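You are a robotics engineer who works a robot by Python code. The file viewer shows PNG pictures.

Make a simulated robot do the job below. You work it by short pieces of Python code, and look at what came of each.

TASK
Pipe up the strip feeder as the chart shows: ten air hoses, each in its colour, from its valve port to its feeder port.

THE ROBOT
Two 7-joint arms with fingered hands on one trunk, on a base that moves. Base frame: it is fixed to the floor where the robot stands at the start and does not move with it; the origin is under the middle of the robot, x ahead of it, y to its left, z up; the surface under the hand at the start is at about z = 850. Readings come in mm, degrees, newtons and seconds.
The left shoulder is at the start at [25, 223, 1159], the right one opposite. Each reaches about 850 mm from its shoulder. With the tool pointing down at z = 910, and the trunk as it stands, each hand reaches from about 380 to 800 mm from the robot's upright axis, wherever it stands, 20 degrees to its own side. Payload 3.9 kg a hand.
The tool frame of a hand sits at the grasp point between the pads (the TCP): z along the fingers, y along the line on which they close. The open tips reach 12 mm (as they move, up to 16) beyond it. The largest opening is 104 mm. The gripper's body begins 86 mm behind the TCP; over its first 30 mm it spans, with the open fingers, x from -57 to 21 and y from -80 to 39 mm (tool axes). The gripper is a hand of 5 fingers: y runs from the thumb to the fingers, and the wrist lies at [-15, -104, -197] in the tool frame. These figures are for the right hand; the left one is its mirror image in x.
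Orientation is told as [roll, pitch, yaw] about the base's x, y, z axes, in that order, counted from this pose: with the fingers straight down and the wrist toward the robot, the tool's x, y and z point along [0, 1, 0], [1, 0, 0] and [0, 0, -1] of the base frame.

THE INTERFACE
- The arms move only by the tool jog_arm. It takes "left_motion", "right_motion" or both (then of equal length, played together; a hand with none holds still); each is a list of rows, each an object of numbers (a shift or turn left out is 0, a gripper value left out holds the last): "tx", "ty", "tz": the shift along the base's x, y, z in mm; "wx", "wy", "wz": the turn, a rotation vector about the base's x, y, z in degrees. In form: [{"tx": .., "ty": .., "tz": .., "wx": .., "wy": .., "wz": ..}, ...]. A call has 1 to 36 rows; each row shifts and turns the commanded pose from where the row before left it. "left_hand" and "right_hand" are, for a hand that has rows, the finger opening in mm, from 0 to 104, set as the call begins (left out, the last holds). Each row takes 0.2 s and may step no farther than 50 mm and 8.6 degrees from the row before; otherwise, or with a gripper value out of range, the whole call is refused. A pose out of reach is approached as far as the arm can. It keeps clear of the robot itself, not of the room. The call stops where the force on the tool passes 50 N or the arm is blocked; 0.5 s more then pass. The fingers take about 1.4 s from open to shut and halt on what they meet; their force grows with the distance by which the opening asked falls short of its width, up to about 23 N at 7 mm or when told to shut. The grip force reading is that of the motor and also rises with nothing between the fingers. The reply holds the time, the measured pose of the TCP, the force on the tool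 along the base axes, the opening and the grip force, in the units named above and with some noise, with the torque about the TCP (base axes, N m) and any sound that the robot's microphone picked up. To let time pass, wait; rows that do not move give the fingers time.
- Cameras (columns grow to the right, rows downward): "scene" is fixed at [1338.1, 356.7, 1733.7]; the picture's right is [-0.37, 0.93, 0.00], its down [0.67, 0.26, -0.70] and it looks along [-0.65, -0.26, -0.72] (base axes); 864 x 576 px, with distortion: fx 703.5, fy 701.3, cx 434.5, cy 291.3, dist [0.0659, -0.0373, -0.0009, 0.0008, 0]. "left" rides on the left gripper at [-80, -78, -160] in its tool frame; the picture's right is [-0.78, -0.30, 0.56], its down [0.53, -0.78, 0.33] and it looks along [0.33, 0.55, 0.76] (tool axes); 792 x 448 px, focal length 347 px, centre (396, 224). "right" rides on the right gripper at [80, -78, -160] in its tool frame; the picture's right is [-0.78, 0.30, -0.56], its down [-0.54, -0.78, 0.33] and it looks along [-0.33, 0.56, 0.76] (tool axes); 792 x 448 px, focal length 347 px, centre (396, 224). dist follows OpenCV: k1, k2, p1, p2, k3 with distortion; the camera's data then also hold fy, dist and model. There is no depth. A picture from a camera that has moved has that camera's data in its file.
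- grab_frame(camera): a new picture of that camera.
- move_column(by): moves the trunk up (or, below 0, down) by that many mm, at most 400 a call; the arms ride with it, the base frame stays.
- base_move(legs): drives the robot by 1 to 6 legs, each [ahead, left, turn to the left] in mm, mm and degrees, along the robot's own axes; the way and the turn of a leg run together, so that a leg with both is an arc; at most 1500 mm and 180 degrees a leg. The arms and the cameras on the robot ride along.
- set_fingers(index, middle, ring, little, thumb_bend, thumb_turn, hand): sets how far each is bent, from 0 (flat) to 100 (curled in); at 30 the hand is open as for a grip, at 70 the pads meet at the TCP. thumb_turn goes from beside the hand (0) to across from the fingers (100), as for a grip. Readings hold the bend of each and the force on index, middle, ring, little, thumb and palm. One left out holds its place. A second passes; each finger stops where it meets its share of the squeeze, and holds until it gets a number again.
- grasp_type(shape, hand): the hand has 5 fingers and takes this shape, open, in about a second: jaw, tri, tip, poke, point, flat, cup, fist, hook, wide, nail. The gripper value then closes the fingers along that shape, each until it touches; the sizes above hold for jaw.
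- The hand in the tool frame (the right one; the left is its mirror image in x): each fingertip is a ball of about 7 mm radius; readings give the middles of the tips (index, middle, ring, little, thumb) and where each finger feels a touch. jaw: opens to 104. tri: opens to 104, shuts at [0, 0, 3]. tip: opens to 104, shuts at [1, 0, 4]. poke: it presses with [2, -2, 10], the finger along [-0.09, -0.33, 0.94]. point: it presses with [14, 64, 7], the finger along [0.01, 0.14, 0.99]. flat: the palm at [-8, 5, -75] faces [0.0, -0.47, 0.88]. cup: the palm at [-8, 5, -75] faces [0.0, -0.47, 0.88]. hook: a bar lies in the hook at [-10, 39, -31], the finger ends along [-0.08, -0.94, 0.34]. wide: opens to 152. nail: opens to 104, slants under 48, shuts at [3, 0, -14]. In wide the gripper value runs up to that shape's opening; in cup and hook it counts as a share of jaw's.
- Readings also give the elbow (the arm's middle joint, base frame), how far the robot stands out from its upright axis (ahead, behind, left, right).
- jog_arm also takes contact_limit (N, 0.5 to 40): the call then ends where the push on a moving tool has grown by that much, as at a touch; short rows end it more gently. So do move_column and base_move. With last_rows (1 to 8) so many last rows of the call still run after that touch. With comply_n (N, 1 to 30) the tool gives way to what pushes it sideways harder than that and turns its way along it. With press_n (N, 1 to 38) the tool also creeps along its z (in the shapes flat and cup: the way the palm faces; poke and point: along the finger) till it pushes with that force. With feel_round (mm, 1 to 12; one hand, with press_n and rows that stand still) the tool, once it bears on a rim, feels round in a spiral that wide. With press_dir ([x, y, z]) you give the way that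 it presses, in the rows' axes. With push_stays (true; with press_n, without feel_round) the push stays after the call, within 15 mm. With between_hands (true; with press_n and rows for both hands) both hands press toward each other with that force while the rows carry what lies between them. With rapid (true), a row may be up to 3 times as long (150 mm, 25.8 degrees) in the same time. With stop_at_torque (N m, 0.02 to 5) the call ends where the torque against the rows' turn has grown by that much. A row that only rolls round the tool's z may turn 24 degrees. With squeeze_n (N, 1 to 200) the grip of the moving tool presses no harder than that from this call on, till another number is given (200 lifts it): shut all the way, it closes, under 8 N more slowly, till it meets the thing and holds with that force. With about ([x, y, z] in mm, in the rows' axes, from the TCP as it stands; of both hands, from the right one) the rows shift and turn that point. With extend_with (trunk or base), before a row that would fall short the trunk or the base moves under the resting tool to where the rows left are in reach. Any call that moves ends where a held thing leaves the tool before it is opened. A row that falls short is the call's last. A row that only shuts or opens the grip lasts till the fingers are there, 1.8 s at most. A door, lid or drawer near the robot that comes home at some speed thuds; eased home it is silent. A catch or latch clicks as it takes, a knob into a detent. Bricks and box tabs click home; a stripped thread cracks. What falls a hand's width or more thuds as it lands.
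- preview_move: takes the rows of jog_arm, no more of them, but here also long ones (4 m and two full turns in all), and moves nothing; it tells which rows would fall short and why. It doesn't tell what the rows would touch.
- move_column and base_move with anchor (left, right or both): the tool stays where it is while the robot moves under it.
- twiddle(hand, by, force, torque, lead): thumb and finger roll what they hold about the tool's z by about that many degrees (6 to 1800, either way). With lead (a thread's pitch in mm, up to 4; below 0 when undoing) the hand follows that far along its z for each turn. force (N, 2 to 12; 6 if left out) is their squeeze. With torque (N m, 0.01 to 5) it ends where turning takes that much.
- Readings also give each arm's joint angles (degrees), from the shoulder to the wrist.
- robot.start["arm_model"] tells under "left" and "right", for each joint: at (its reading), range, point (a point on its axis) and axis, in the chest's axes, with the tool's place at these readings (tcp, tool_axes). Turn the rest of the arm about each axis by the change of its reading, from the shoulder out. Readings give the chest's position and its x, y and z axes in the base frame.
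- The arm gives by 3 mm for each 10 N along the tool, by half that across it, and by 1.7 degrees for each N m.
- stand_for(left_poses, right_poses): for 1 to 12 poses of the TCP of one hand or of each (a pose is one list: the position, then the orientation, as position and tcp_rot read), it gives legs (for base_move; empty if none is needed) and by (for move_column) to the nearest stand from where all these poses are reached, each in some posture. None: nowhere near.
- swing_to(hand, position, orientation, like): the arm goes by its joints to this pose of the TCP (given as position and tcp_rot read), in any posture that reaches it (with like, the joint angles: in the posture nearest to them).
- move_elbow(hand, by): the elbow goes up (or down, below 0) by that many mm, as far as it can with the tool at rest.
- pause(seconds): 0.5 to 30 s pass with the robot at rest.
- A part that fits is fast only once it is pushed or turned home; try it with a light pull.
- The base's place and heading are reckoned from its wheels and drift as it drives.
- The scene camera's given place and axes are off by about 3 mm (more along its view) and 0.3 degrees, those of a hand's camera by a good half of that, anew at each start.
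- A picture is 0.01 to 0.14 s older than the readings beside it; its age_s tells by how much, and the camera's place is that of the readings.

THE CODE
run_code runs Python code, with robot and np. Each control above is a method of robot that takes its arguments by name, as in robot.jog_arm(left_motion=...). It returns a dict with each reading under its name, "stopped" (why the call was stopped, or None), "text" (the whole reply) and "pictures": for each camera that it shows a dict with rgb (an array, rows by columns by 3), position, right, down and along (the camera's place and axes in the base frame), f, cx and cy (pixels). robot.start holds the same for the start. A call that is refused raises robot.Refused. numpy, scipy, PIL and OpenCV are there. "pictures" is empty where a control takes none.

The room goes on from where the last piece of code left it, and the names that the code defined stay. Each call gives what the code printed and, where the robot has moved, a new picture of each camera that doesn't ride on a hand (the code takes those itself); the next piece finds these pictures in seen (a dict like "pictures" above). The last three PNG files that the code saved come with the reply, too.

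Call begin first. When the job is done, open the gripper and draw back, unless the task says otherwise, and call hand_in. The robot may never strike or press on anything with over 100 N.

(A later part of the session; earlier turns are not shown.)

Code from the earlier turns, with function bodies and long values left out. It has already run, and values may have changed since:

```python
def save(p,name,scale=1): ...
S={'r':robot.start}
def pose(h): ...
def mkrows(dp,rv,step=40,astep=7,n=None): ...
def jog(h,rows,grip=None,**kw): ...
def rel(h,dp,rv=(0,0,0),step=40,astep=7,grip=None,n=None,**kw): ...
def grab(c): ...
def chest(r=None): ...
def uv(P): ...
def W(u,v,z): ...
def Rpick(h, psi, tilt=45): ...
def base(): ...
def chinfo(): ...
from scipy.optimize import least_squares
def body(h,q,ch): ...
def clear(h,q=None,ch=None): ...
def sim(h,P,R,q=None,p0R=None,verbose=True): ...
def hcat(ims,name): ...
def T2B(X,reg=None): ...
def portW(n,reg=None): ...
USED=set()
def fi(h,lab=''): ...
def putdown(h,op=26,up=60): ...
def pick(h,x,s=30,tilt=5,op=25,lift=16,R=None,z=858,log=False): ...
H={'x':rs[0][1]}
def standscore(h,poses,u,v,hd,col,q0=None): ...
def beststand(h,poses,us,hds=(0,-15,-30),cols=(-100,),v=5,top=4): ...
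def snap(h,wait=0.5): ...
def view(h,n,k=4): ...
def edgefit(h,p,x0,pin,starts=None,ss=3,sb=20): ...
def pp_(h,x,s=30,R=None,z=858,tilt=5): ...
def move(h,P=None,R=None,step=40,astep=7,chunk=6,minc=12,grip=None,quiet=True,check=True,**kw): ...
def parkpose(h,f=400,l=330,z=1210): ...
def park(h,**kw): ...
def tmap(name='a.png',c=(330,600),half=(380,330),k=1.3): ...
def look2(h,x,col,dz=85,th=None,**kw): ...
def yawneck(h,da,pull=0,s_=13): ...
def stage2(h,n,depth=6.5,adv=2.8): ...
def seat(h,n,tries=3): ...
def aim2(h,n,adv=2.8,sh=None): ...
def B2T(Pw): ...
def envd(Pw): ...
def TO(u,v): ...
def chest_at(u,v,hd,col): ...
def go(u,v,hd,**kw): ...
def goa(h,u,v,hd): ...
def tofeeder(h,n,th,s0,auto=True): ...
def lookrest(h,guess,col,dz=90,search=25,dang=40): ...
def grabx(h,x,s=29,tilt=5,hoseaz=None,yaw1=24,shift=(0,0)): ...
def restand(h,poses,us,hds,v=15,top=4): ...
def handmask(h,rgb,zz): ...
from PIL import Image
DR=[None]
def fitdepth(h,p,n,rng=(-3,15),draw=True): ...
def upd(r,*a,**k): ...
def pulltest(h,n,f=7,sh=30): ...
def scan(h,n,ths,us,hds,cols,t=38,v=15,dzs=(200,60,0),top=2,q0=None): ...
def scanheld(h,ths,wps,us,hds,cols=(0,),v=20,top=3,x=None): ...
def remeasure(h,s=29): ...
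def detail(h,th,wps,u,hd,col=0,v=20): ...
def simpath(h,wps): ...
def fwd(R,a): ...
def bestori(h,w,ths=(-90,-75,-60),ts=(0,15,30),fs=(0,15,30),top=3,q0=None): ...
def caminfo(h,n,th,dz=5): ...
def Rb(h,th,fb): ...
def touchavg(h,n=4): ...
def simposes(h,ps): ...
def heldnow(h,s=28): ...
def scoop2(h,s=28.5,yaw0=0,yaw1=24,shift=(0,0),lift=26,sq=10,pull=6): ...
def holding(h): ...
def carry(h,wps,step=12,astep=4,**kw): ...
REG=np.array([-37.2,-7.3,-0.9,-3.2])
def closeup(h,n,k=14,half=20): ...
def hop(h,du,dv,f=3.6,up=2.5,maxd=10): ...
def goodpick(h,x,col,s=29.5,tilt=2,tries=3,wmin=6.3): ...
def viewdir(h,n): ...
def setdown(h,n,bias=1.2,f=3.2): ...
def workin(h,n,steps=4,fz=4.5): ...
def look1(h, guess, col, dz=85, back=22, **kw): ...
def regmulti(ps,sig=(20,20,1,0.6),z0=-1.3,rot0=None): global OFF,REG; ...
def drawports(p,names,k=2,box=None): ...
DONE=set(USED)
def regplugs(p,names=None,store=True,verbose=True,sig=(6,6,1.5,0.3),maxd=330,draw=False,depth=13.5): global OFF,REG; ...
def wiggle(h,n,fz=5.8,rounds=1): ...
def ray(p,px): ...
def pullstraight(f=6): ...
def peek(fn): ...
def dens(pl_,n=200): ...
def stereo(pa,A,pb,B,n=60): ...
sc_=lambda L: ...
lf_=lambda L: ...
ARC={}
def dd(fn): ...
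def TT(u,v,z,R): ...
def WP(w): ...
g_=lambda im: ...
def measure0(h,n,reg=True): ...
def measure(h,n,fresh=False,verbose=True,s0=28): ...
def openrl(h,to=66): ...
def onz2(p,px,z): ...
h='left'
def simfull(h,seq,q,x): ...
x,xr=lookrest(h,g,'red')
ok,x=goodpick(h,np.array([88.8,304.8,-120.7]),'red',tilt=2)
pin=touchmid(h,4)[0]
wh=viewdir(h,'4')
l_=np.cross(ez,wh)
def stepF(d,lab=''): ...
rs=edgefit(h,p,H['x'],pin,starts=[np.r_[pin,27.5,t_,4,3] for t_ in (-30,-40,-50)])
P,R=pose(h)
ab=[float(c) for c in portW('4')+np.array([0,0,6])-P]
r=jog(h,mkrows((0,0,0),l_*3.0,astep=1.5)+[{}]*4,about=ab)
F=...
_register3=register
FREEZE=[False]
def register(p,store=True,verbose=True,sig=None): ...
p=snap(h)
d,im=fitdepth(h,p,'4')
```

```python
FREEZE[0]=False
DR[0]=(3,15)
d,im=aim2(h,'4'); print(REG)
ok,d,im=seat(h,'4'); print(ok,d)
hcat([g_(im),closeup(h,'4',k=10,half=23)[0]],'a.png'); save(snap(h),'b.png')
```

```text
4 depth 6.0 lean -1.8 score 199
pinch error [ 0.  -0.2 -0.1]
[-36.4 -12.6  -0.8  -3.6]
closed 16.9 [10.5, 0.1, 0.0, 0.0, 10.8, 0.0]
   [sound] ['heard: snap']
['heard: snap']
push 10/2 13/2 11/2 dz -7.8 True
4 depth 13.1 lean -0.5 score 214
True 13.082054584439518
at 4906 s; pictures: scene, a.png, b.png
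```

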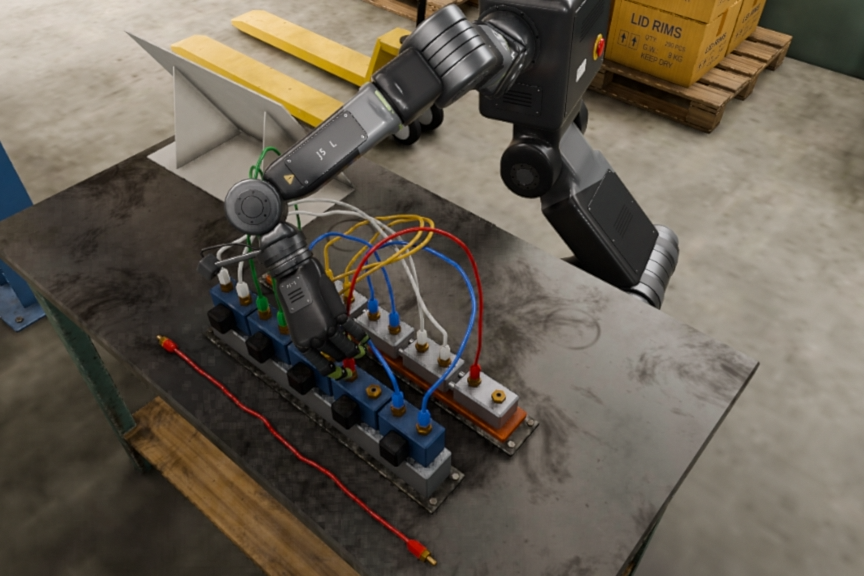

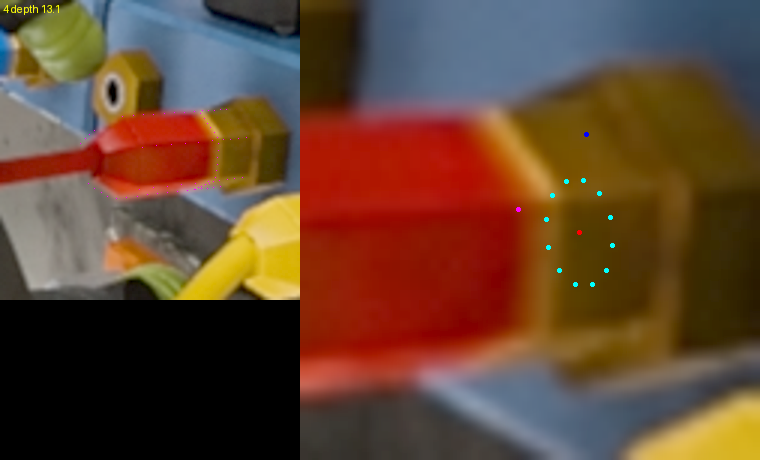

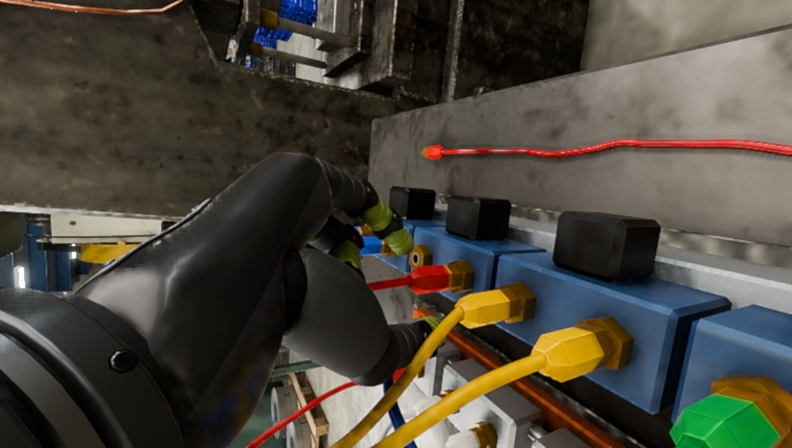

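```python
DR[0]=None; DONE.add('4'); USED.add('4')
r=rel(h,np.array([0,0,12.]),step=6,contact_limit=8); print(r['stopped'])
openrl(h,52)
r=rel(h,W(-8,12,50)-W(0,0,0),step=12,contact_limit=8); print(r['stopped'],r['left_force'],r['left_joint angles'])
r=upd(robot.move_column(by=100,contact_limit=8)); print(r['stopped'],r['left_force'],B2T(pose(h)[0]))
save(snap(h),'b.png')
```

```text
None
[56.0, 100.0, 53.0, 54.0, 55.0, 99.0] [0.1, 0.0, 0.0, 0.0, 0.0, 0.0] [0.5, 1.1, -0.6] [[27.9, 29.4, 0.5], [41.8, 30.5, -12.6]]
None [-0.1, -0.4, -0.8] [22.7, 124.9, -64.4, 65.5, 93.1, -86.9, 64.6]
None [-0.3, -0.1, 0.3] [ 286.6  790.4 1168.7]
at 4921 s; pictures: scene, b.png
```

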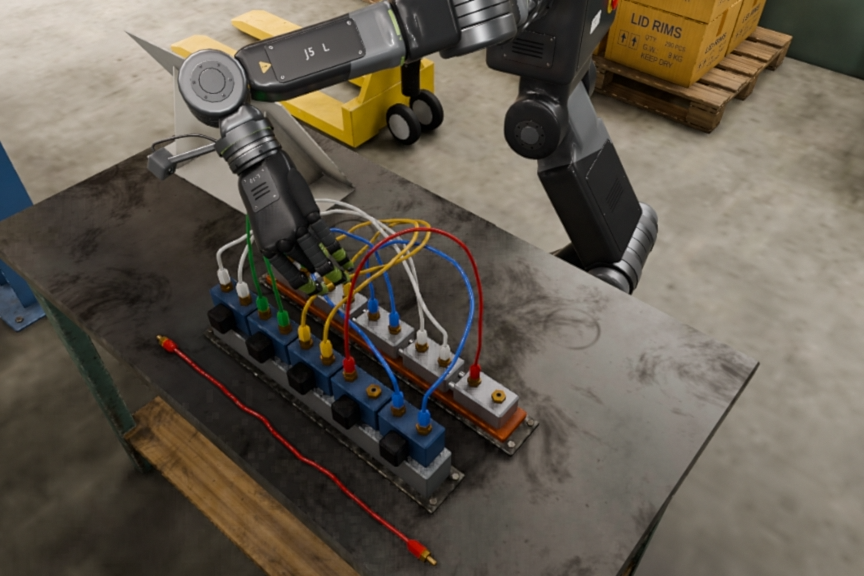

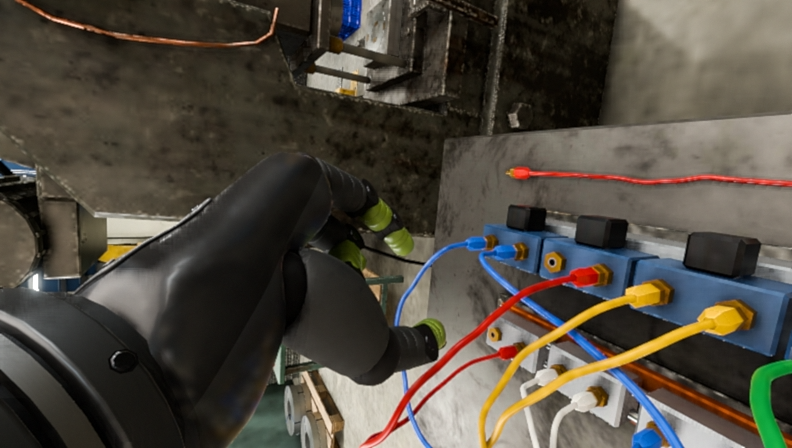

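```python
r=upd(robot.grasp_type(shape='nail',hand=h))
P,R=pose(h)
R1=fwd(Rpick(h,118,22),15); P1=W(*TO(290,775),1265)
print(sim(h,P1,R1))
move(h,P1,R1,step=15,contact_limit=8); print(S['r']['stopped'],S['r']['left_joint angles'],B2T(pose(h)[0]),B2T(np.array(S['r']['left_elbow'])))
go(160,-230,-70)
print(B2T(pose(h)[0]),S['r']['left_joint angles'])
```

```text
sim err 0 marg 7 (295, 'cam', 'chart') [ 46. 140. -59.  91.  70. -84.  69.]
(array([ 45.9, 140.2, -58.7,  91.4,  70.3, -84.2,  68.6]), np.float64(1.4158578079551756e-13), (295, 'cam', 'chart'))
None [50.8, 138.2, -57.6, 91.9, 66.1, -88.5, 67.4] [ 291.4  774.5 1266.2] [ 353.7  422.7 1406.4]
drive clearance (272, 'left', 'tcp', 'valves') (272, 'left', 'tcp', 'valves')
base u,v [ 182.9 -242.2] head -92.1
[ 438.9  501.1 1266.5] [50.8, 138.1, -57.6, 91.8, 66.1, -88.4, 67.3]
at 4933 s; pictures: scene
```

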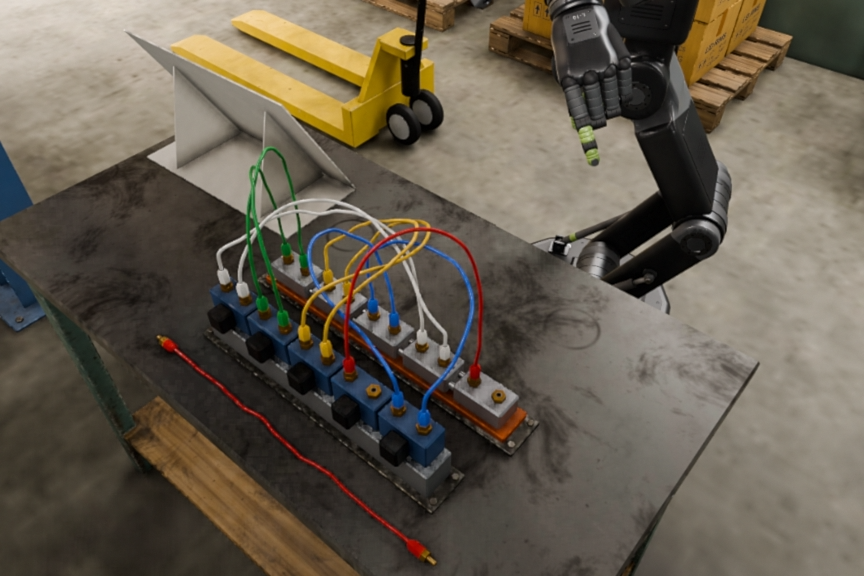

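```python
goa(h,260,-260,-25); print(S['r']['left_joint angles'])
r=upd(robot.move_column(by=-95)); print(chinfo(),B2T(pose(h)[0]))
P,R=parkpose(h); print(sim(h,P,R)); park(h); print(S['r']['left_joint angles'],S['r']['right_joint angles'])
tmap()
```

```text
base u,v [ 285.5 -267.5] head -55.7
[-46.5, 145.7, 28.5, 54.1, 84.3, -85.9, 70.7]
chest local [ -14.2   -2.1 1157.9] bow 3.0 [-271.0, 121.0] [586.0, 383.0, 632.0, 620.0]
(array([ -14.2,   -2.1, 1157.9]), np.float64(3.0496063974515835)) [ 429.1  500.9 1172.4]
sim err 0 marg 10 (328, 'elbow', 'table') [ 15.  92.  30. 134.  73. -71.  49.]
(array([ 14.7,  92.5,  29.9, 134.3,  72.7, -71.1,  49. ]), np.float64(2.729816047846405e-13), (328, 'elbow', 'table'))
[6.4, 91.5, 39.5, 134.4, 72.9, -72.6, 48.4] [65.8, 81.3, -13.9, 132.8, -108.9, 83.1, -135.2]
at 4950 s; pictures: scene, a.png
```

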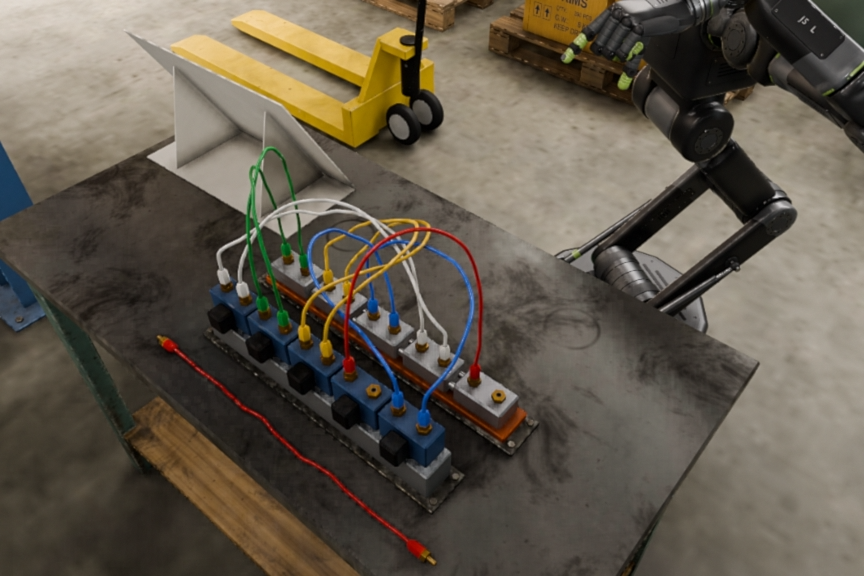

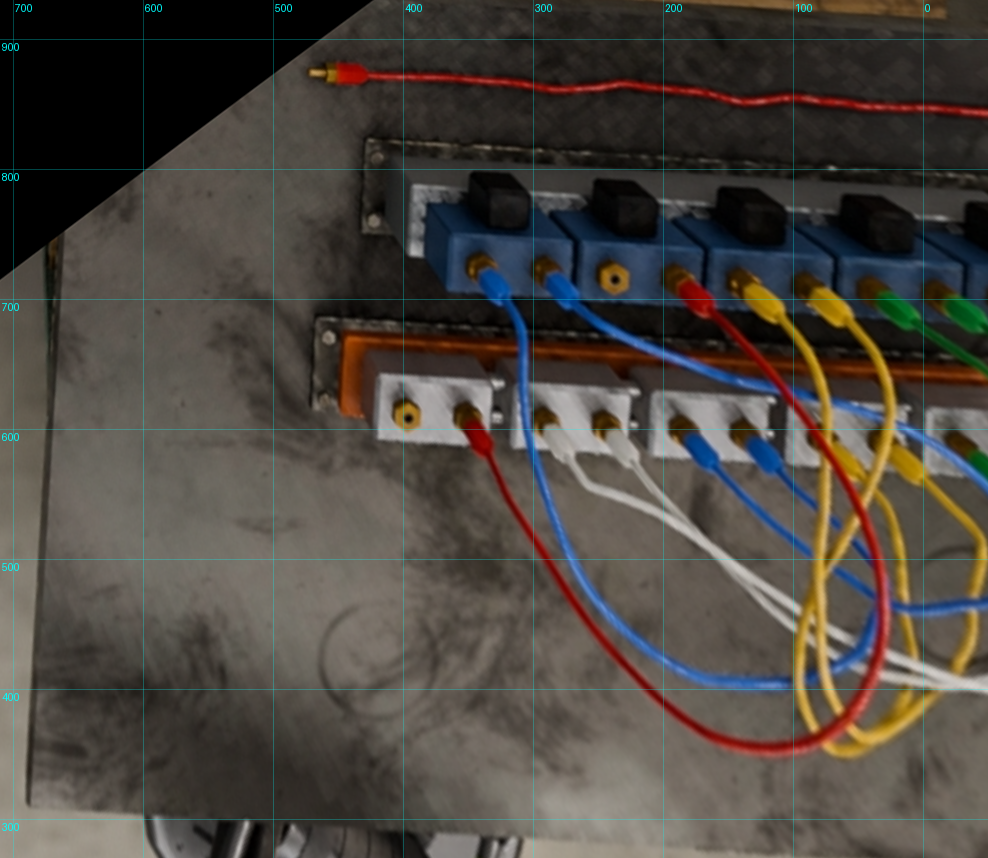

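```python
h='right'
g=np.array([472,875,88.]); print(B2T(W(472,875,857)),REG)
dd(pp_); dd(pick); dd(look2); dd(look1); dd(yawneck); dd(putdown)
Pp,Rp=pp_(h,g,29.5,tilt=12)
def PT(u,v,z,R): return (W(*TO(u,v),z),R)
pk=[(Pp+np.array([0,0,90]),Rp),(Pp,Rp),PT(630,850,865,Rpick(h,-75,5)),PT(665,740,865,Rpick(h,-25,3)),PT(665,600,865,Rpick(h,-5,3))]
beststand(h,pk,us=(550,650,750,850),hds=(0,15,30,45),cols=(0,-100),v=20,top=8)
```

```text
[520.2 869.2 857.7] [-37.  -12.1  -0.7  -3.6]
pp_ 
R JIF_NOT_NONEto L1 R2 h, x 2 [] tilt CALL3 JUMP_FORWARDto L2 R =R gpt x, s z CALL3 R np .array|self bLIST0 (0, 0, -14.0) LIST_EXTEND1 CALL1 @ - R bTUPLE2 RETURN_VALUE
pick 
gpt x, s z CALL3 =G, R JIF_NOT_NONEto L1 R2 h x 2 [] tilt CALL3 JUMP_FORWARDto L2 R =Rp 
S 'r' [] h '_shape' + [] 'nail' COMPARE_OPbool(!=) JIF_FALSEto L3 upd robot .grasp_type|self 'nail' h ('shape', 'hand') CALL_KW2 CALL1 
jog h bMAP0 bLIST1 2 * op 200 ('grip', 'squeeze_n') CALL_KW4 
move h tcp_for h G bLIST0 (0, 0, 30) LIST_EXTEND1 + Rp CALL3 Rp CALL3 fine h tcp_for h G bLIST0 (0, 0, 18) LIST_EXTEND1 + Rp CALL3 Rp CALL3 fine h tcp_for h G bLIST0 (0, 0, 4) LIST_EXTEND1 + Rp CALL3 Rp CALL3 
h log bTUPLE2 <code object <lambda> at 0x7f358c111fb0, file "code48", line 7> MAKE_FUNCTION SET_FUNCTION_.IBUTEclosure =L 
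jog h bMAP0 bLIST1 4 * 3 bLIST0 (0, 0, -1) LIST_EXTEND1 ('press_n', 'press_dir') CALL_KW4 =r, L 'down' CALL1 
jog h bMAP0 bLIST1 5 * 0 3 bLIST0 (0, 0, -1) LIST_EXTEND1 5 ('grip', 'press_n', 'press_dir', 'squeeze_n') CALL_KW6 =r, L 'shut' CALL1 
rel h (0, 0, 8) 4 ('step',) CALL_KW3 =r, L 'lift' CALL1 
r 'stopped' [] TO_BOOL JIF_FALSEto L4 RETURNFalse 
jog h bMAP0 bLIST1 4 * 0 12 ('grip', 'squeeze_n') CALL_KW4 =r, L '12' CALL1 jog h bMAP0 bLIST1 4 * 0 30 ('grip', 'squeeze_n') CALL_KW4 =r, L '30' CALL1 
rel h 0 0 lift 8 - bTUPLE3 8 ('step',) CALL_KW3 =r fing h CALL1 
r 'stopped' [] None IS_OP0 COPY1 TO_BOOL JIF_FALSEto L5 r h '_finger forces' + [] 4 [] 3 COMPARE_OP> COPY1 TO_BOOL JIF_FALSEto L5 r h '_gripper_width' + [] 4 COMPARE_OP> RETURN_VALUE
look2 
gpt x CALL1 =G, th JIF_NOT_NONEto L1 R2 h, x 2 [] 0 CALL3 JUMP_FORWARDto L2 Rpick h, th 0 CALL3 =R 
G, R np .array|self 25 sx h CALL1 * 25 0 bLIST3 CALL1 @ + 0 0 dz bLIST3 + =P move h, P R CALL3 
snap h CALL1 =p, p S 'lastp' =SUBSCR findplug p, x col bTUPLE3 bMAP0 kw DICT_MERGE1 CALL_FUNCTION_EX1 RETURN_VALUE
look1 
S 'r' [] h '_shape' + [] 'nail' COMPARE_OPbool(!=) JIF_FALSEto L1 upd robot .grasp_type|self 'nail' h ('shape', 'hand') CALL_KW2 CALL1 
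jog h bMAP0 bLIST1 2 * 25 200 ('grip', 'squeeze_n') CALL_KW4 uv gpt guess 29 CALL2 CALL1 =G, guess 2 [] =th np .radians|self th CALL1 =a 
hp h, G 0 [] back np .sin|self a CALL1 * + G 1 [] back np .cos|self a CALL1 * + 858 dz + th 0 CALL6 UNPACK_SEQUENCE2 =_=P_, R_ sim h, P_ R_ CALL3 move h, P_ R_ 30 7 ('step', 'astep') CALL_KW5 
snap h CALL1 =p findplug p, guess col bTUPLE3 bMAP0 kw DICT_MERGE1 CALL_FUNCTION_EX1 UNPACK_SEQUENCE3 =_=x, sc =im fitrest p bLIST1 x CALL2 UNPACK_SEQUENCE2 =xr =ims print x round sc CALL1 xr CALL3 xr, im bLIST1 ims + bTUPLE2 RETURN_VALUE
yawneck 
pose h CALL1 UNPACK_SEQUENCE2 =_=P, R pinchpt h CALL1 np .array|self sx h CALL1 s_ * 0 0 bLIST3 CALL1 + =pp Rot .from_euler|self 'z' da True ('degrees',) CALL_KW3 .as_matrix|self CALL0 =Rz, Rz R @ None None bSLICE2 0 bTUPLE2 [] sx h CALL1 UNARY_NEGATIVE * =d 0 d 2 =SUBSCR 
jog h mkrows d, pull * 0 0 da bTUPLE3 8 5 CALL4 R, pp @ GET_ITER AND_CLEARa SWAP2 bLIST0 SWAP2 GET_ITER FOR_ITERto L2 =a float a CALL1 LIST_APPEND2 JUMP_BACKWARDto L1 END_FOR SWAP2 =a ('about',) CALL_KW3 RETURN_VALUE 
SWAP2 
SWAP2 =a RERAISE0
putdown 
rel h (0, 0, -30) 3 1.5 ('step', 'contact_limit') CALL_KW4 =r jog h bMAP0 bLIST1 3 * op 200 ('grip', 'squeeze_n') CALL_KW4 rel h 0 0 up bTUPLE3 20 ('step',) CALL_KW3 RETURNNone
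(np.float64(-174.2), 550, 45, -100, array([  79.,   76.,  -63.,  107.,  -86.,   61., -172.]))
(np.float64(-204.7), 550, 30, -100, array([  87.,   50.,  -69.,   94.,  -89.,   65., -172.]))
(np.float64(-220.1), 550, 45, 0, array([  66.,   69.,  -73.,   97.,  -90.,   47., -172.]))
(np.float64(-259.4), 650, 30, -100, array([  72.,   62.,  -50.,  101.,  -86.,   72., -172.]))
(np.float64(-281.2), 650, 45, -100, array([  85.,   93.,  -73.,  111.,  -74.,   58., -172.]))
(np.float64(-316.9), 550, 30, 0, array([  73.,   45.,  -75.,   82.,  -90.,   54., -172.]))
(np.float64(-320.3), 650, 45, 0, array([  37.,   83.,  -45.,  102.,  -80.,   47., -172.]))
(np.float64(-332.6), 650, 15, -100, array([  83.,   38.,  -60.,   86.,  -88.,   74., -172.]))
at 4950 s; pictures: none, as the robot has not moved
```

```python
qf=np.array([90,50,-70,94,80,-70,40.])
out=[]
for u_ in (550,650,750,850):
    for hd in (0,15,30,45):
        for col in (0,-100):
            s,qs=standscore(h,pk,u_,20,hd,col,qf); out.append((round(float(s),1),u_,hd,col,[q.tolist() for q in qs[1::3]]))
out.sort(key=lambda o:-o[0])
for o in out[:8]: print(o)
```

```text
(30.4, 650, 45, -100, [[81.0, 79.0, -68.0, 67.0, 55.0, -67.0, 33.0], [68.0, 95.0, -58.0, 112.0, 108.0, -55.0, -31.0]])
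(30.4, 750, 45, -100, [[75.0, 87.0, -65.0, 63.0, 65.0, -58.0, 21.0], [84.0, 109.0, -77.0, 111.0, 119.0, -58.0, -50.0]])
(23.6, 650, 45, 0, [[63.0, 68.0, -68.0, 53.0, 53.0, -53.0, 36.0], [39.0, 85.0, -50.0, 104.0, 101.0, -44.0, -36.0]])
(22.9, 550, 45, -100, [[87.0, 67.0, -72.0, 66.0, 50.0, -72.0, 41.0], [74.0, 76.0, -58.0, 108.0, 93.0, -62.0, -16.0]])
(22.4, 650, 30, -100, [[89.0, 51.0, -70.0, 52.0, 50.0, -67.0, 28.0], [76.0, 65.0, -57.0, 102.0, 96.0, -68.0, -27.0]])
(20.4, 750, 30, -100, [[87.0, 60.0, -66.0, 50.0, 55.0, -63.0, 17.0], [65.0, 80.0, -49.0, 104.0, 108.0, -67.0, -41.0]])
(19.8, 850, 45, -100, [[71.0, 91.0, -64.0, 49.0, 78.0, -51.0, 3.0], [100.0, 118.0, -88.0, 104.0, 121.0, -71.0, -64.0]])
(19.6, 750, 45, 0, [[58.0, 76.0, -67.0, 49.0, 65.0, -45.0, 24.0], [51.0, 100.0, -72.0, 104.0, 124.0, -38.0, -61.0]])
at 4950 s; pictures: none, as the robot has not moved
```

```python
out=[]
for u_ in (550,620,700):
    for hd in (40,50,60):
        s,qs=standscore(h,pk,u_,-25,hd,-100,qf); out.append((round(float(s),1),u_,hd,[q.tolist() for q in qs[1::3]]))
out.sort(key=lambda o:-o[0])
for o in out[:5]: print(o)
r=S['r']; print(r['right_position'],r['right_tcp_rot'],B2T(np.array(r['right_position'])))
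try:
    r=upd(robot.swing_to(hand='right',position=r['right_position'],orientation=r['right_tcp_rot'],like=[100,75,-45,130,72,-85,45]))
    print(r['stopped'],r['right_joint angles'])
except Exception as e: print('refused',e)
```

```text
(29.5, 550, 60, [[76.0, 86.0, -65.0, 59.0, 58.0, -65.0, 34.0], [71.0, 101.0, -64.0, 106.0, 109.0, -52.0, -29.0]])
(28.9, 620, 60, [[71.0, 93.0, -66.0, 59.0, 66.0, -58.0, 29.0], [87.0, 111.0, -79.0, 108.0, 114.0, -55.0, -39.0]])
(23.6, 700, 60, [[71.0, 99.0, -73.0, 53.0, 77.0, -51.0, 18.0], [101.0, 121.0, -88.0, 106.0, 115.0, -65.0, -50.0]])
(23.4, 620, 50, [[82.0, 75.0, -65.0, 53.0, 55.0, -64.0, 26.0], [65.0, 95.0, -56.0, 104.0, 110.0, -56.0, -35.0]])
(21.0, 550, 50, [[86.0, 68.0, -68.0, 52.0, 51.0, -68.0, 32.0], [68.0, 81.0, -52.0, 101.0, 98.0, -62.0, -24.0]])
[-220.1, -166.1, 1218.3] [-0.1, -29.9, -56.1] [-242.  -116.9 1219. ]
None [75.5, 86.5, -27.8, 133.2, 71.9, -76.8, 46.4]
at 4958 s; pictures: scene
```

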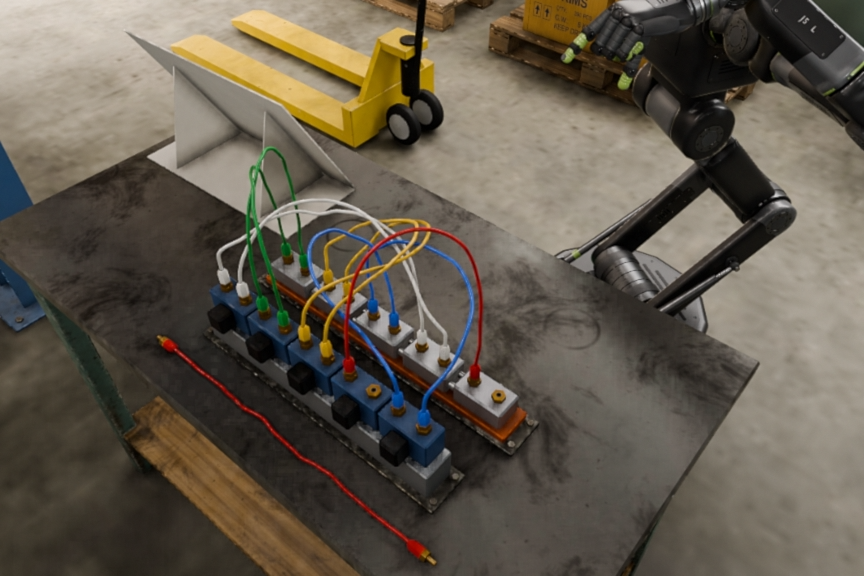

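```python
def dens3(L,n=40):
    a=np.array(L,float); s=np.r_[0,np.cumsum(np.linalg.norm(np.diff(a,axis=0),axis=1))]; t=np.linspace(0,s[-1],n)
    return np.c_[[np.interp(t,s,a[:,k]) for k in range(3)]].T
ARC['r4']=dens3([(407,646,962),(400,650,1080),(375,670,1170),(345,705,1195),(315,745,1150),(298,775,1060),(296,781,1005)])
b_=body(h,np.array(S['r']['right_joint angles']),chest()); print(b_[0])
def arcclear(h,q,ch,keys=('b1','r4','b2')):
    best=(999,)
    for it in body(h,q,ch):
        nm,X,rad=it[0],it[1],it[2]
        T=B2T(np.array(X))
        for k in keys:
            d=np.linalg.norm(ARC[k]-T,axis=1).min()-rad
            if d<best[0]: best=(round(d),nm,k)
    return best
for u_,hd,col in ((620,58,-100),(700,60,-100),(760,60,-100),(700,60,0),(620,60,0)):
    s,qs=standscore(h,pk,u_,-25,hd,col,qf); ch=chest_at(u_,-25,hd,col)
    print(u_,hd,col,round(s),[arcclear(h,q,ch) for q in qs[:3]])
```

```text
('upper', array([-413.9,  145.8, 1164. ]), 55)
620 58 -100 28 [(10, 'fore', 'b1'), (5, 'fore', 'r4'), (61, 'fore', 'r4')]
700 60 -100 24 [(29, 'fore', 'b1'), (20, 'wrist', 'b1'), (85, 'fore', 'r4')]
760 60 -100 15 [(38, 'fore', 'b1'), (25, 'wrist', 'b1'), (101, 'fore', 'b1')]
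700 60 0 12 [(38, 'fore', 'b1'), (26, 'fore', 'b1'), (86, 'fore', 'b1')]
620 60 0 16 [(24, 'fore', 'b1'), (15, 'fore', 'b1'), (72, 'fore', 'b1')]
at 4958 s; pictures: none, as the robot has not moved
```

```python
go(450,-220,50)
pl=grab('left'); pr=grab('right'); hcat([Image.fromarray(pl['rgb']),Image.fromarray(pr['rgb'])],'a.png')
print(B2T(pl['position']),uv(pl['along']),B2T(pr['position']),uv(pr['along']))
```

```text
drive clearance (253, 'right', 'elbow', 'chart') (261, 'right', 'elbow', 'table')
base u,v [ 470.3 -223.5] head 24.7
[ 802.6 -235.6 1309.9] [ 0.8  0.4 -0.4] [ 453.6  134.4 1318.9] [ 0.3  0.9 -0.4]
at 4966 s; pictures: scene, a.png
```

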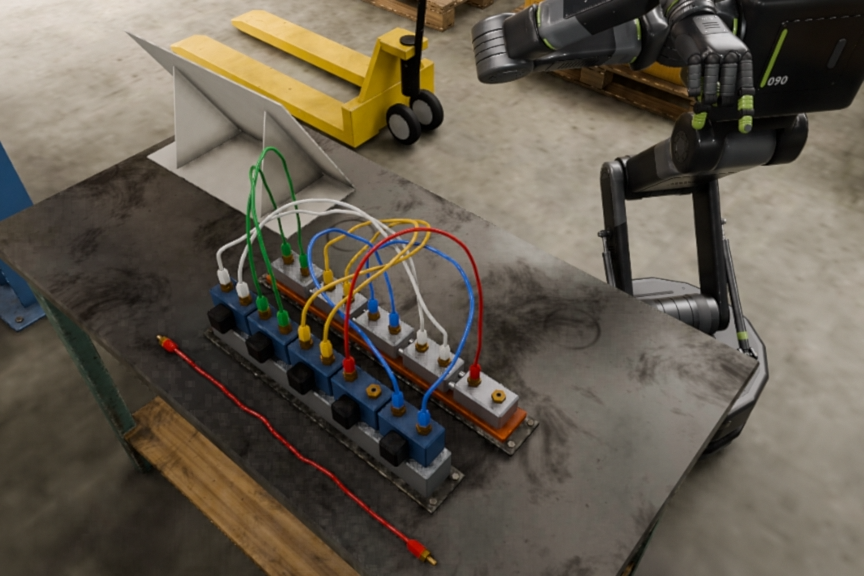

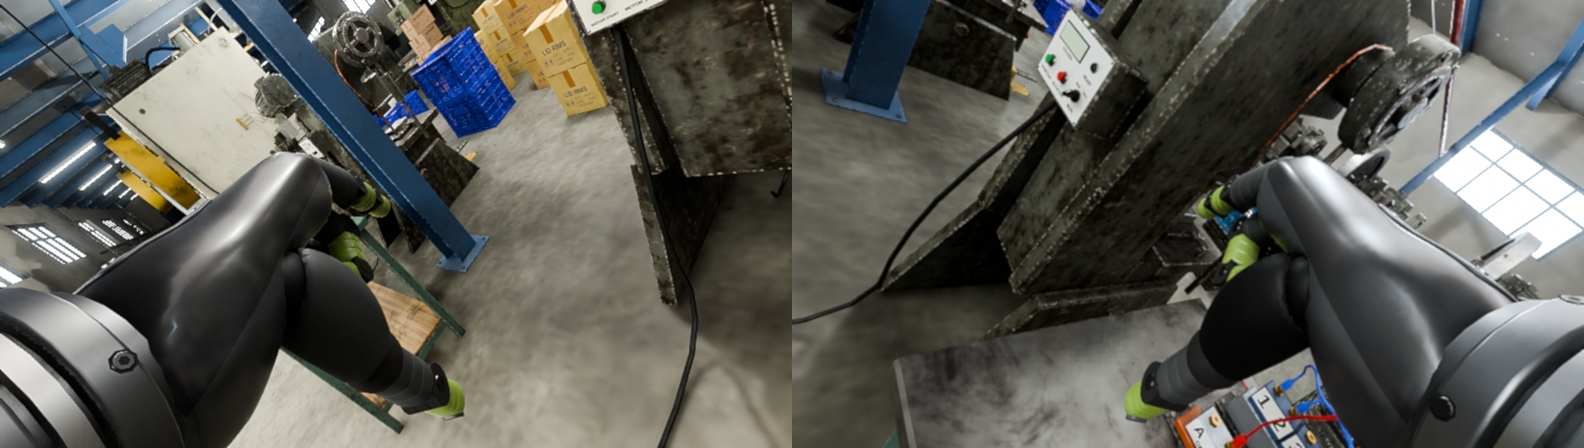

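```python
for nm,px in (('bench leg1',(463,334)),('bench leg2',(400,431)),('cable',(695,320)),('cable2',(690,370)),('cable3',(663,446)),('press foot',(670,303)),('column',(465,262))):
    print(nm,B2T(onz2(pl,px,0)).round())
for nm,px in (('press foot',(90,288)),('cable end',(2,322)),('foot2',(190,337))):
    print(nm,B2T(onz2(pr,px,0)).round())
def tri2(pa,a,pb,b):
    o1,d1=np.array(pa['position']),onz2(pa,a,0)-np.array(pa['position']); o2,d2=np.array(pb['position']),onz2(pb,b,0)-np.array(pb['position'])
    t=np.linalg.lstsq(np.c_[d1,-d2],o2-o1,rcond=None)[0]; return B2T(o1+t[0]*d1).round(),B2T(o2+t[1]*d2).round()
print('green button',tri2(pl,(599,8),pr,(258,59)))
print('box corner',tri2(pl,(585,33),pr,(247,68)))
dd(envd)
```

```text
bench leg1 [2186.  182.    1.]
bench leg2 [2208. -372.    1.]
cable [1289.  528.    1.]
cable2 [1261.  346.    1.]
cable3 [1266.   94.    1.]
press foot [1373.  578.    1.]
column [2507.  633.    1.]
press foot [1371.  584.    1.]
cable end [1278.  367.    1.]
foot2 [1098.  843.    1.]
green button (array([1213.,  610., 1070.]), array([1213.,  610., 1071.]))
box corner (array([1271.,  634., 1026.]), array([1270.,  633., 1020.]))
envd 
B2T Pw CALL1 =P 
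min boxd P (-545, 278, 810) (704, 940, 850) CALL3 'table' bTUPLE2 boxd P (-25, 615, 850) (480, 675, 917) CALL3 'feeder' bTUPLE2 boxd P (0, 755, 850) (450, 835, 972) CALL3 'valves' bTUPLE2 chartd P CALL1 'chart' bTUPLE2 boxd P (900, 500, 0) (2000, 2000, 2000) CALL3 'press' bTUPLE2 CALL5 RETURN_VALUE
at 4966 s; pictures: none, as the robot has not moved
```

```python
P1=W(*TO(600,520),1150); R1=fwd(Rpick(h,-60,5),15)
print(sim(h,P1,R1)); move(h,P1,R1); print(S['r']['right_joint angles'])
goa(h,660,-110,58); print(S['r']['right_joint angles'],B2T(pose(h)[0]))
P1=W(*TO(620,680),1130); R1=fwd(Rpick(h,-75,5),10)
print(sim(h,P1,R1)); move(h,P1,R1)
goa(h,700,-25,60); print(S['r']['right_joint angles'],B2T(pose(h)[0]))
r=upd(robot.move_column(by=-100)); print(chinfo(),B2T(pose(h)[0]),clear(h),clear('left'),arcclear(h,np.array(r['right_joint angles']),chest()))
p=snap(h); print(regplugs(p,sig=(20,20,1.2,0.8),maxd=450)); save(p,'b.png')
```

```text
sim err 0 marg 19 (237, 'elbow', 'table') [ 90.  51. -56.  79.  44. -84.  25.]
(array([ 90.4,  50.7, -55.8,  78.6,  44.2, -84. ,  25.2]), np.float64(2.5510364410786565e-13), (237, 'elbow', 'table'))
[87.1, 48.6, -47.5, 78.4, 40.4, -87.3, 21.7]
base u,v [667.7 -87.4] head 35.5
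[79.4, 119.3, -46.7, 123.4, 77.5, -74.7, 29.6] [ 590.8  521.6 1151.9]
sim err 0 marg 31 (190, 'cam', 'press') [ 66.  92. -35.  88.  60. -81.  27.]
(array([ 66.3,  92.3, -35.4,  88.2,  59.6, -81.1,  27.5]), np.float64(2.8689125362607255e-13), (190, 'cam', 'press'))
base u,v [702.   -6.2] head 37.9
[73.0, 116.6, -49.4, 108.2, 72.8, -74.2, 35.6] [ 616.1  678.9 1128.7]
chest local [  22.1    4.9 1047.3] bow 10.3 [-166.0, 225.0] [458.0, 428.0, 620.0, 702.0]
(array([  22.1,    4.9, 1047.3]), np.float64(10.28808034906835)) [ 615.2  679.5 1030. ] (173, 'upper', 'table') (565, 'upper', 'table') (142, 'palm', 'b1')
regplugs [-37.  -12.   -1.3  -3.6] {'1': 14, '2': 57} {}
[-37.  -12.   -1.3  -3.6]
at 4986 s; pictures: scene, b.png
```

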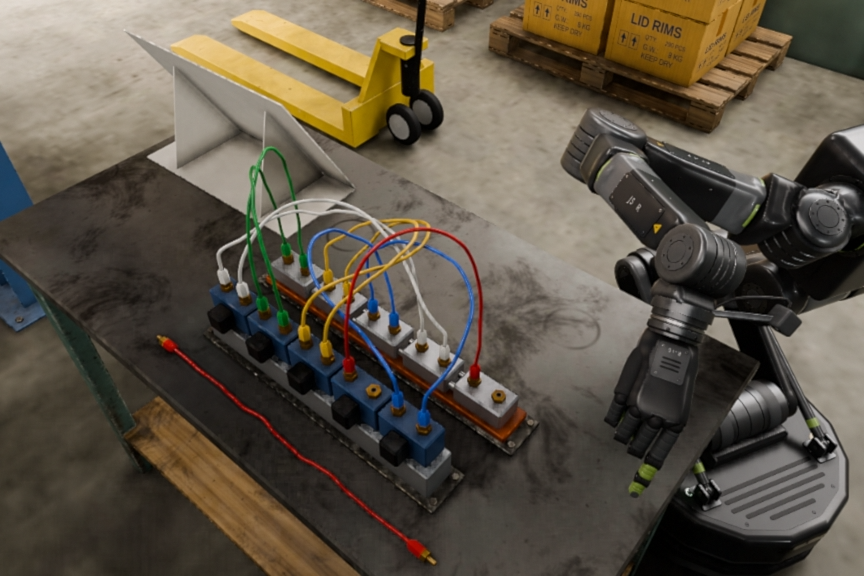

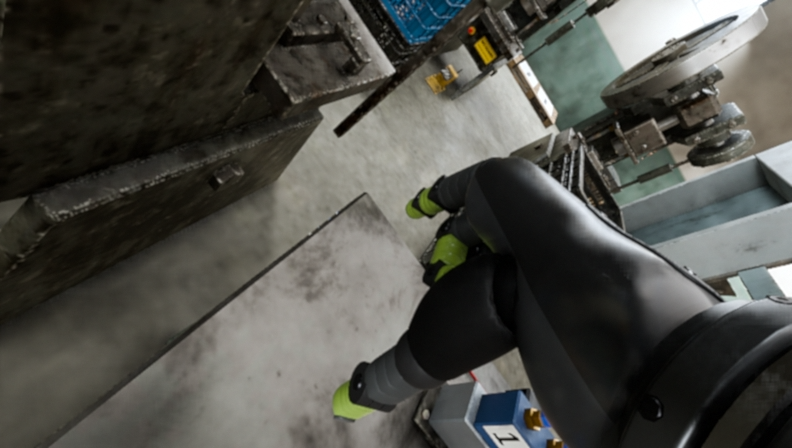

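```python
jog(h,[{}]*3,grip=25,squeeze_n=200)
P1=W(*TO(540,640),1020); R1=Rpick(h,-88,30)
print(sim(h,P1,R1)); move(h,P1,R1,step=25)
p=snap(h); im=drawports(p,['1','2','3','4','5','A','B','C','D'],k=2); print(type(im))
if im is not None: im.save('b.png')
```

```text
sim err 0 marg 15 (178, 'upper', 'table') [ 60. 132. -44. 116.  73. -85.  41.]
(array([ 59.7, 132.1, -43.6, 115.9,  73.1, -84.7,  40.7]), np.float64(1.8198773652309366e-13), (178, 'upper', 'table'))
<class 'PIL.Image.Image'>
at 4993 s; pictures: scene, b.png
```

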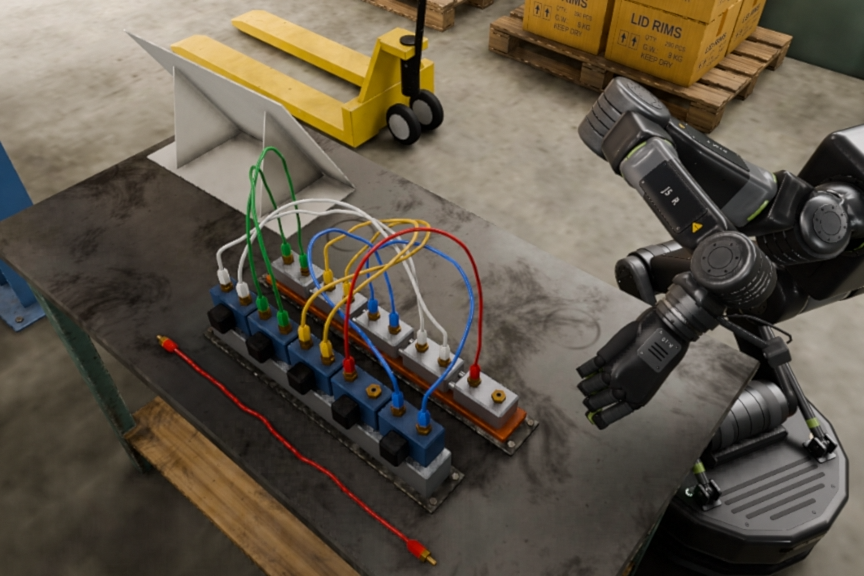

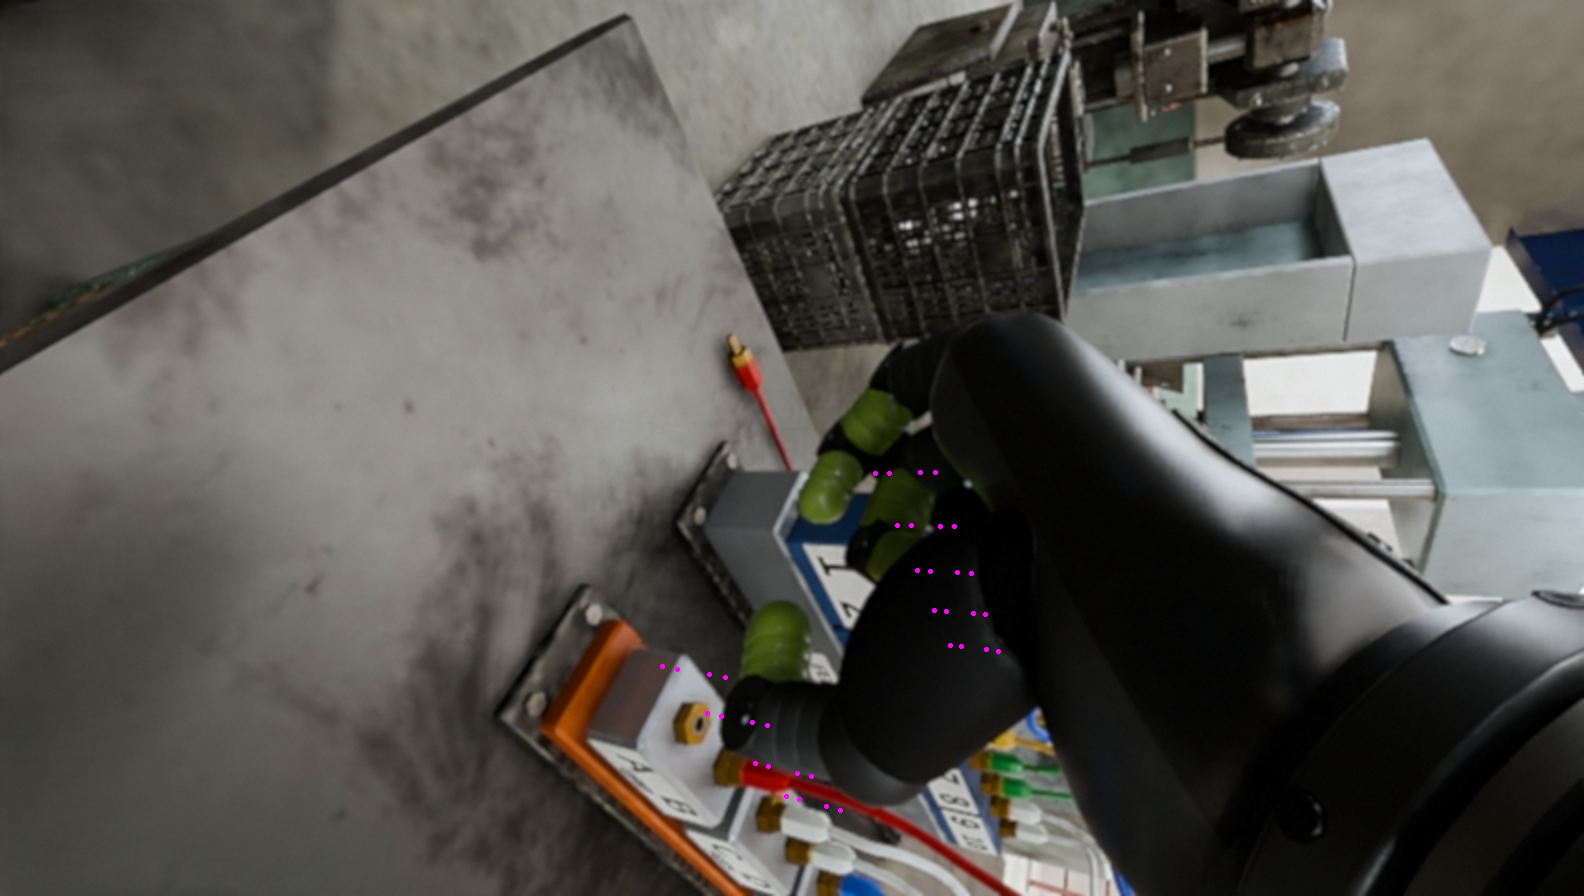

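```python
XA=onz2(p,(699/2,725/2),916.5); XC=onz2(p,(630/2,20/2),849.3)
print(B2T(XA),B2T(XC))
def res(rg):
    reg=np.array([rg[0],rg[1],-1.0,rg[2]])
    return np.r_[(T2B(np.array([451,646.6,917.4]),reg)-XA)[:2],0.3*(T2B(np.array([704,940,850.]),reg)-XC)[:2],(rg[2]+3.6)*0.5]
try:
    o=least_squares(res,[REG[0],REG[1],REG[3]]); print(o.x,o.fun)
except Exception as e:
    print(e); dd(T2B); dd(portW)
```

```text
[408.6 639.3 917.2] [642.9 930.1 850. ]
[-80.7 -30.   -5.4] [-1.1 -0.4  3.6  1.3 -0.9]
at 4993 s; pictures: none, as the robot has not moved
```

```python
REG[:]=[o.x[0],o.x[1],-1.0,o.x[2]]
print(regplugs(p,sig=(6,6,1.2,0.8),maxd=520)); print(REG)
b=base(); print('base true',B2T(np.array([b[0],b[1],0.])), b)
drawports(p,['6','7','8','9','10','A','B','C','D','E'],k=2).crop((500,500,1200,896)).resize((1400,792)).save('b.png')
Xp=onz2(p,(731/2,335/2),856); print('plug tip odo',uv(Xp),'true',B2T(Xp))
```

```text
regplugs [-82.2 -34.   -2.5  -7. ] {'1': 57, '2': 20, '4': 15, '5': 18, 'B': 175, 'C': 185, 'D': 146} {'A': [-0.1, -0.1]}
[-82.2 -33.9  -2.5  -7. ]
[-82.2 -33.9  -2.5  -7. ]
base true [697.9 -34.8   2.5] [214.  668.5  37.9]
plug tip odo [417.7 872.6 856. ] true [523.1 872.1 858.5]
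at 4993 s; pictures: b.png
```

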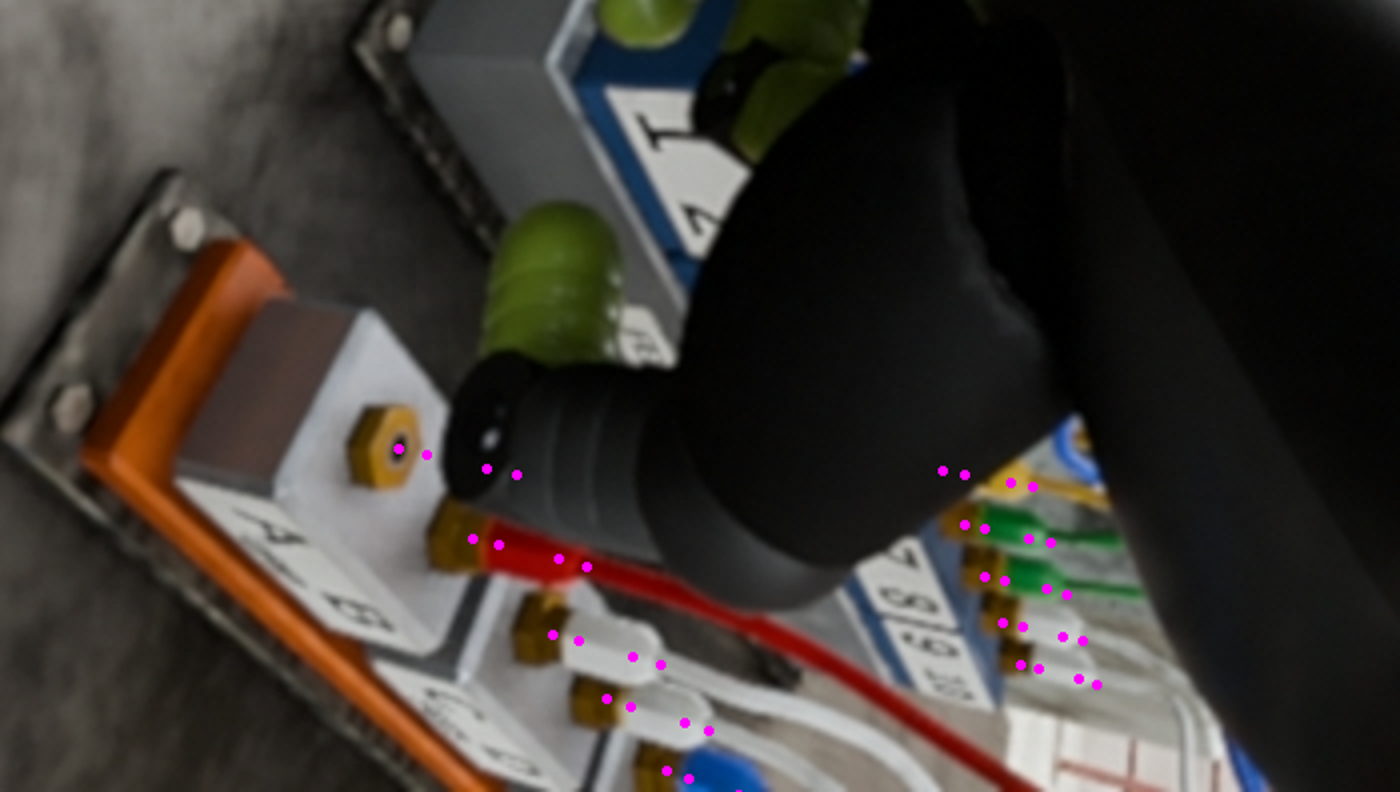

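```python
g=np.array([417.7,872.6,84.5])
P1=W(*TO(570,800),1000); R1=Rpick(h,-90,10)
print(sim(h,P1,R1)); move(h,P1,R1,step=25)
Pp,Rp=pp_(h,g,29.5,tilt=16)
q_,e_,w_=sim(h,Pp,Rp); print(arcclear(h,q_,chest()))
x,xr=lookrest(h,g,'red',dz=95)
print(x,xr,S['r']['right_joint angles'],clear(h),arcclear(h,np.array(S['r']['right_joint angles']),chest())); save(snap(h),'b.png')
```

```text
sim err 0 marg 20 (139, 'palm', 'valves') [ 59. 112. -42.  71.  79. -72.  21.]
(array([ 58.7, 112.3, -41.7,  71.4,  78.9, -71.7,  20.6]), np.float64(3.989983385379021e-13), (139, 'palm', 'valves'))
sim err 0 marg 36 (11, 'palm', 'valves') [ 60. 100. -66.  48.  80. -50.  15.]
(40, 'wrist', 'b1')
Traceback (most recent call last):
  File "code458", line 6, in <module>
    x,xr=lookrest(h,g,'red',dz=95)
         ~~~~~~~~^^^^^^^^^^^^^^^^^
  File "code220", line 8, in lookrest
    x,sc,im=look2(h,guess,col,dz=dz,search=search,dang=dang); pa=S['lastp']; xr,ims=fitrest([pa],x); print('flat',x,round(sc),'rest',xr)
            ~~~~~^^^^^^^^^^^^^^^^^^^^^^^^^^^^^^^^^^^^^^^^^^^
  File "code138", line 5, in look2
    P=G+R@np.array([25*sx(h),25,0])+[0,0,dz]; move(h,P,R)
                                              ~~~~^^^^^^^
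  File "code113", line 9, in move
    if not ok: raise RuntimeError('preview: '+t)
               ^^^^^^^^^^^^^^^^^^^^^^^^^^^^^^^^^
RuntimeError: preview: right hand would fall short: row 4 (row 4: the arm is stretched; short by 20.0 mm and 2.0 degrees; no clear posture reaches the last pose from here; it does with the base 0.0 mm ahead and -100.0 to the left; it does with the tool turned by [-12.0, -27.0, 0.0] degrees about the base axes; with extend_with the robot looks for a place from which the rows are in reach)
at 4999 s; pictures: scene
```

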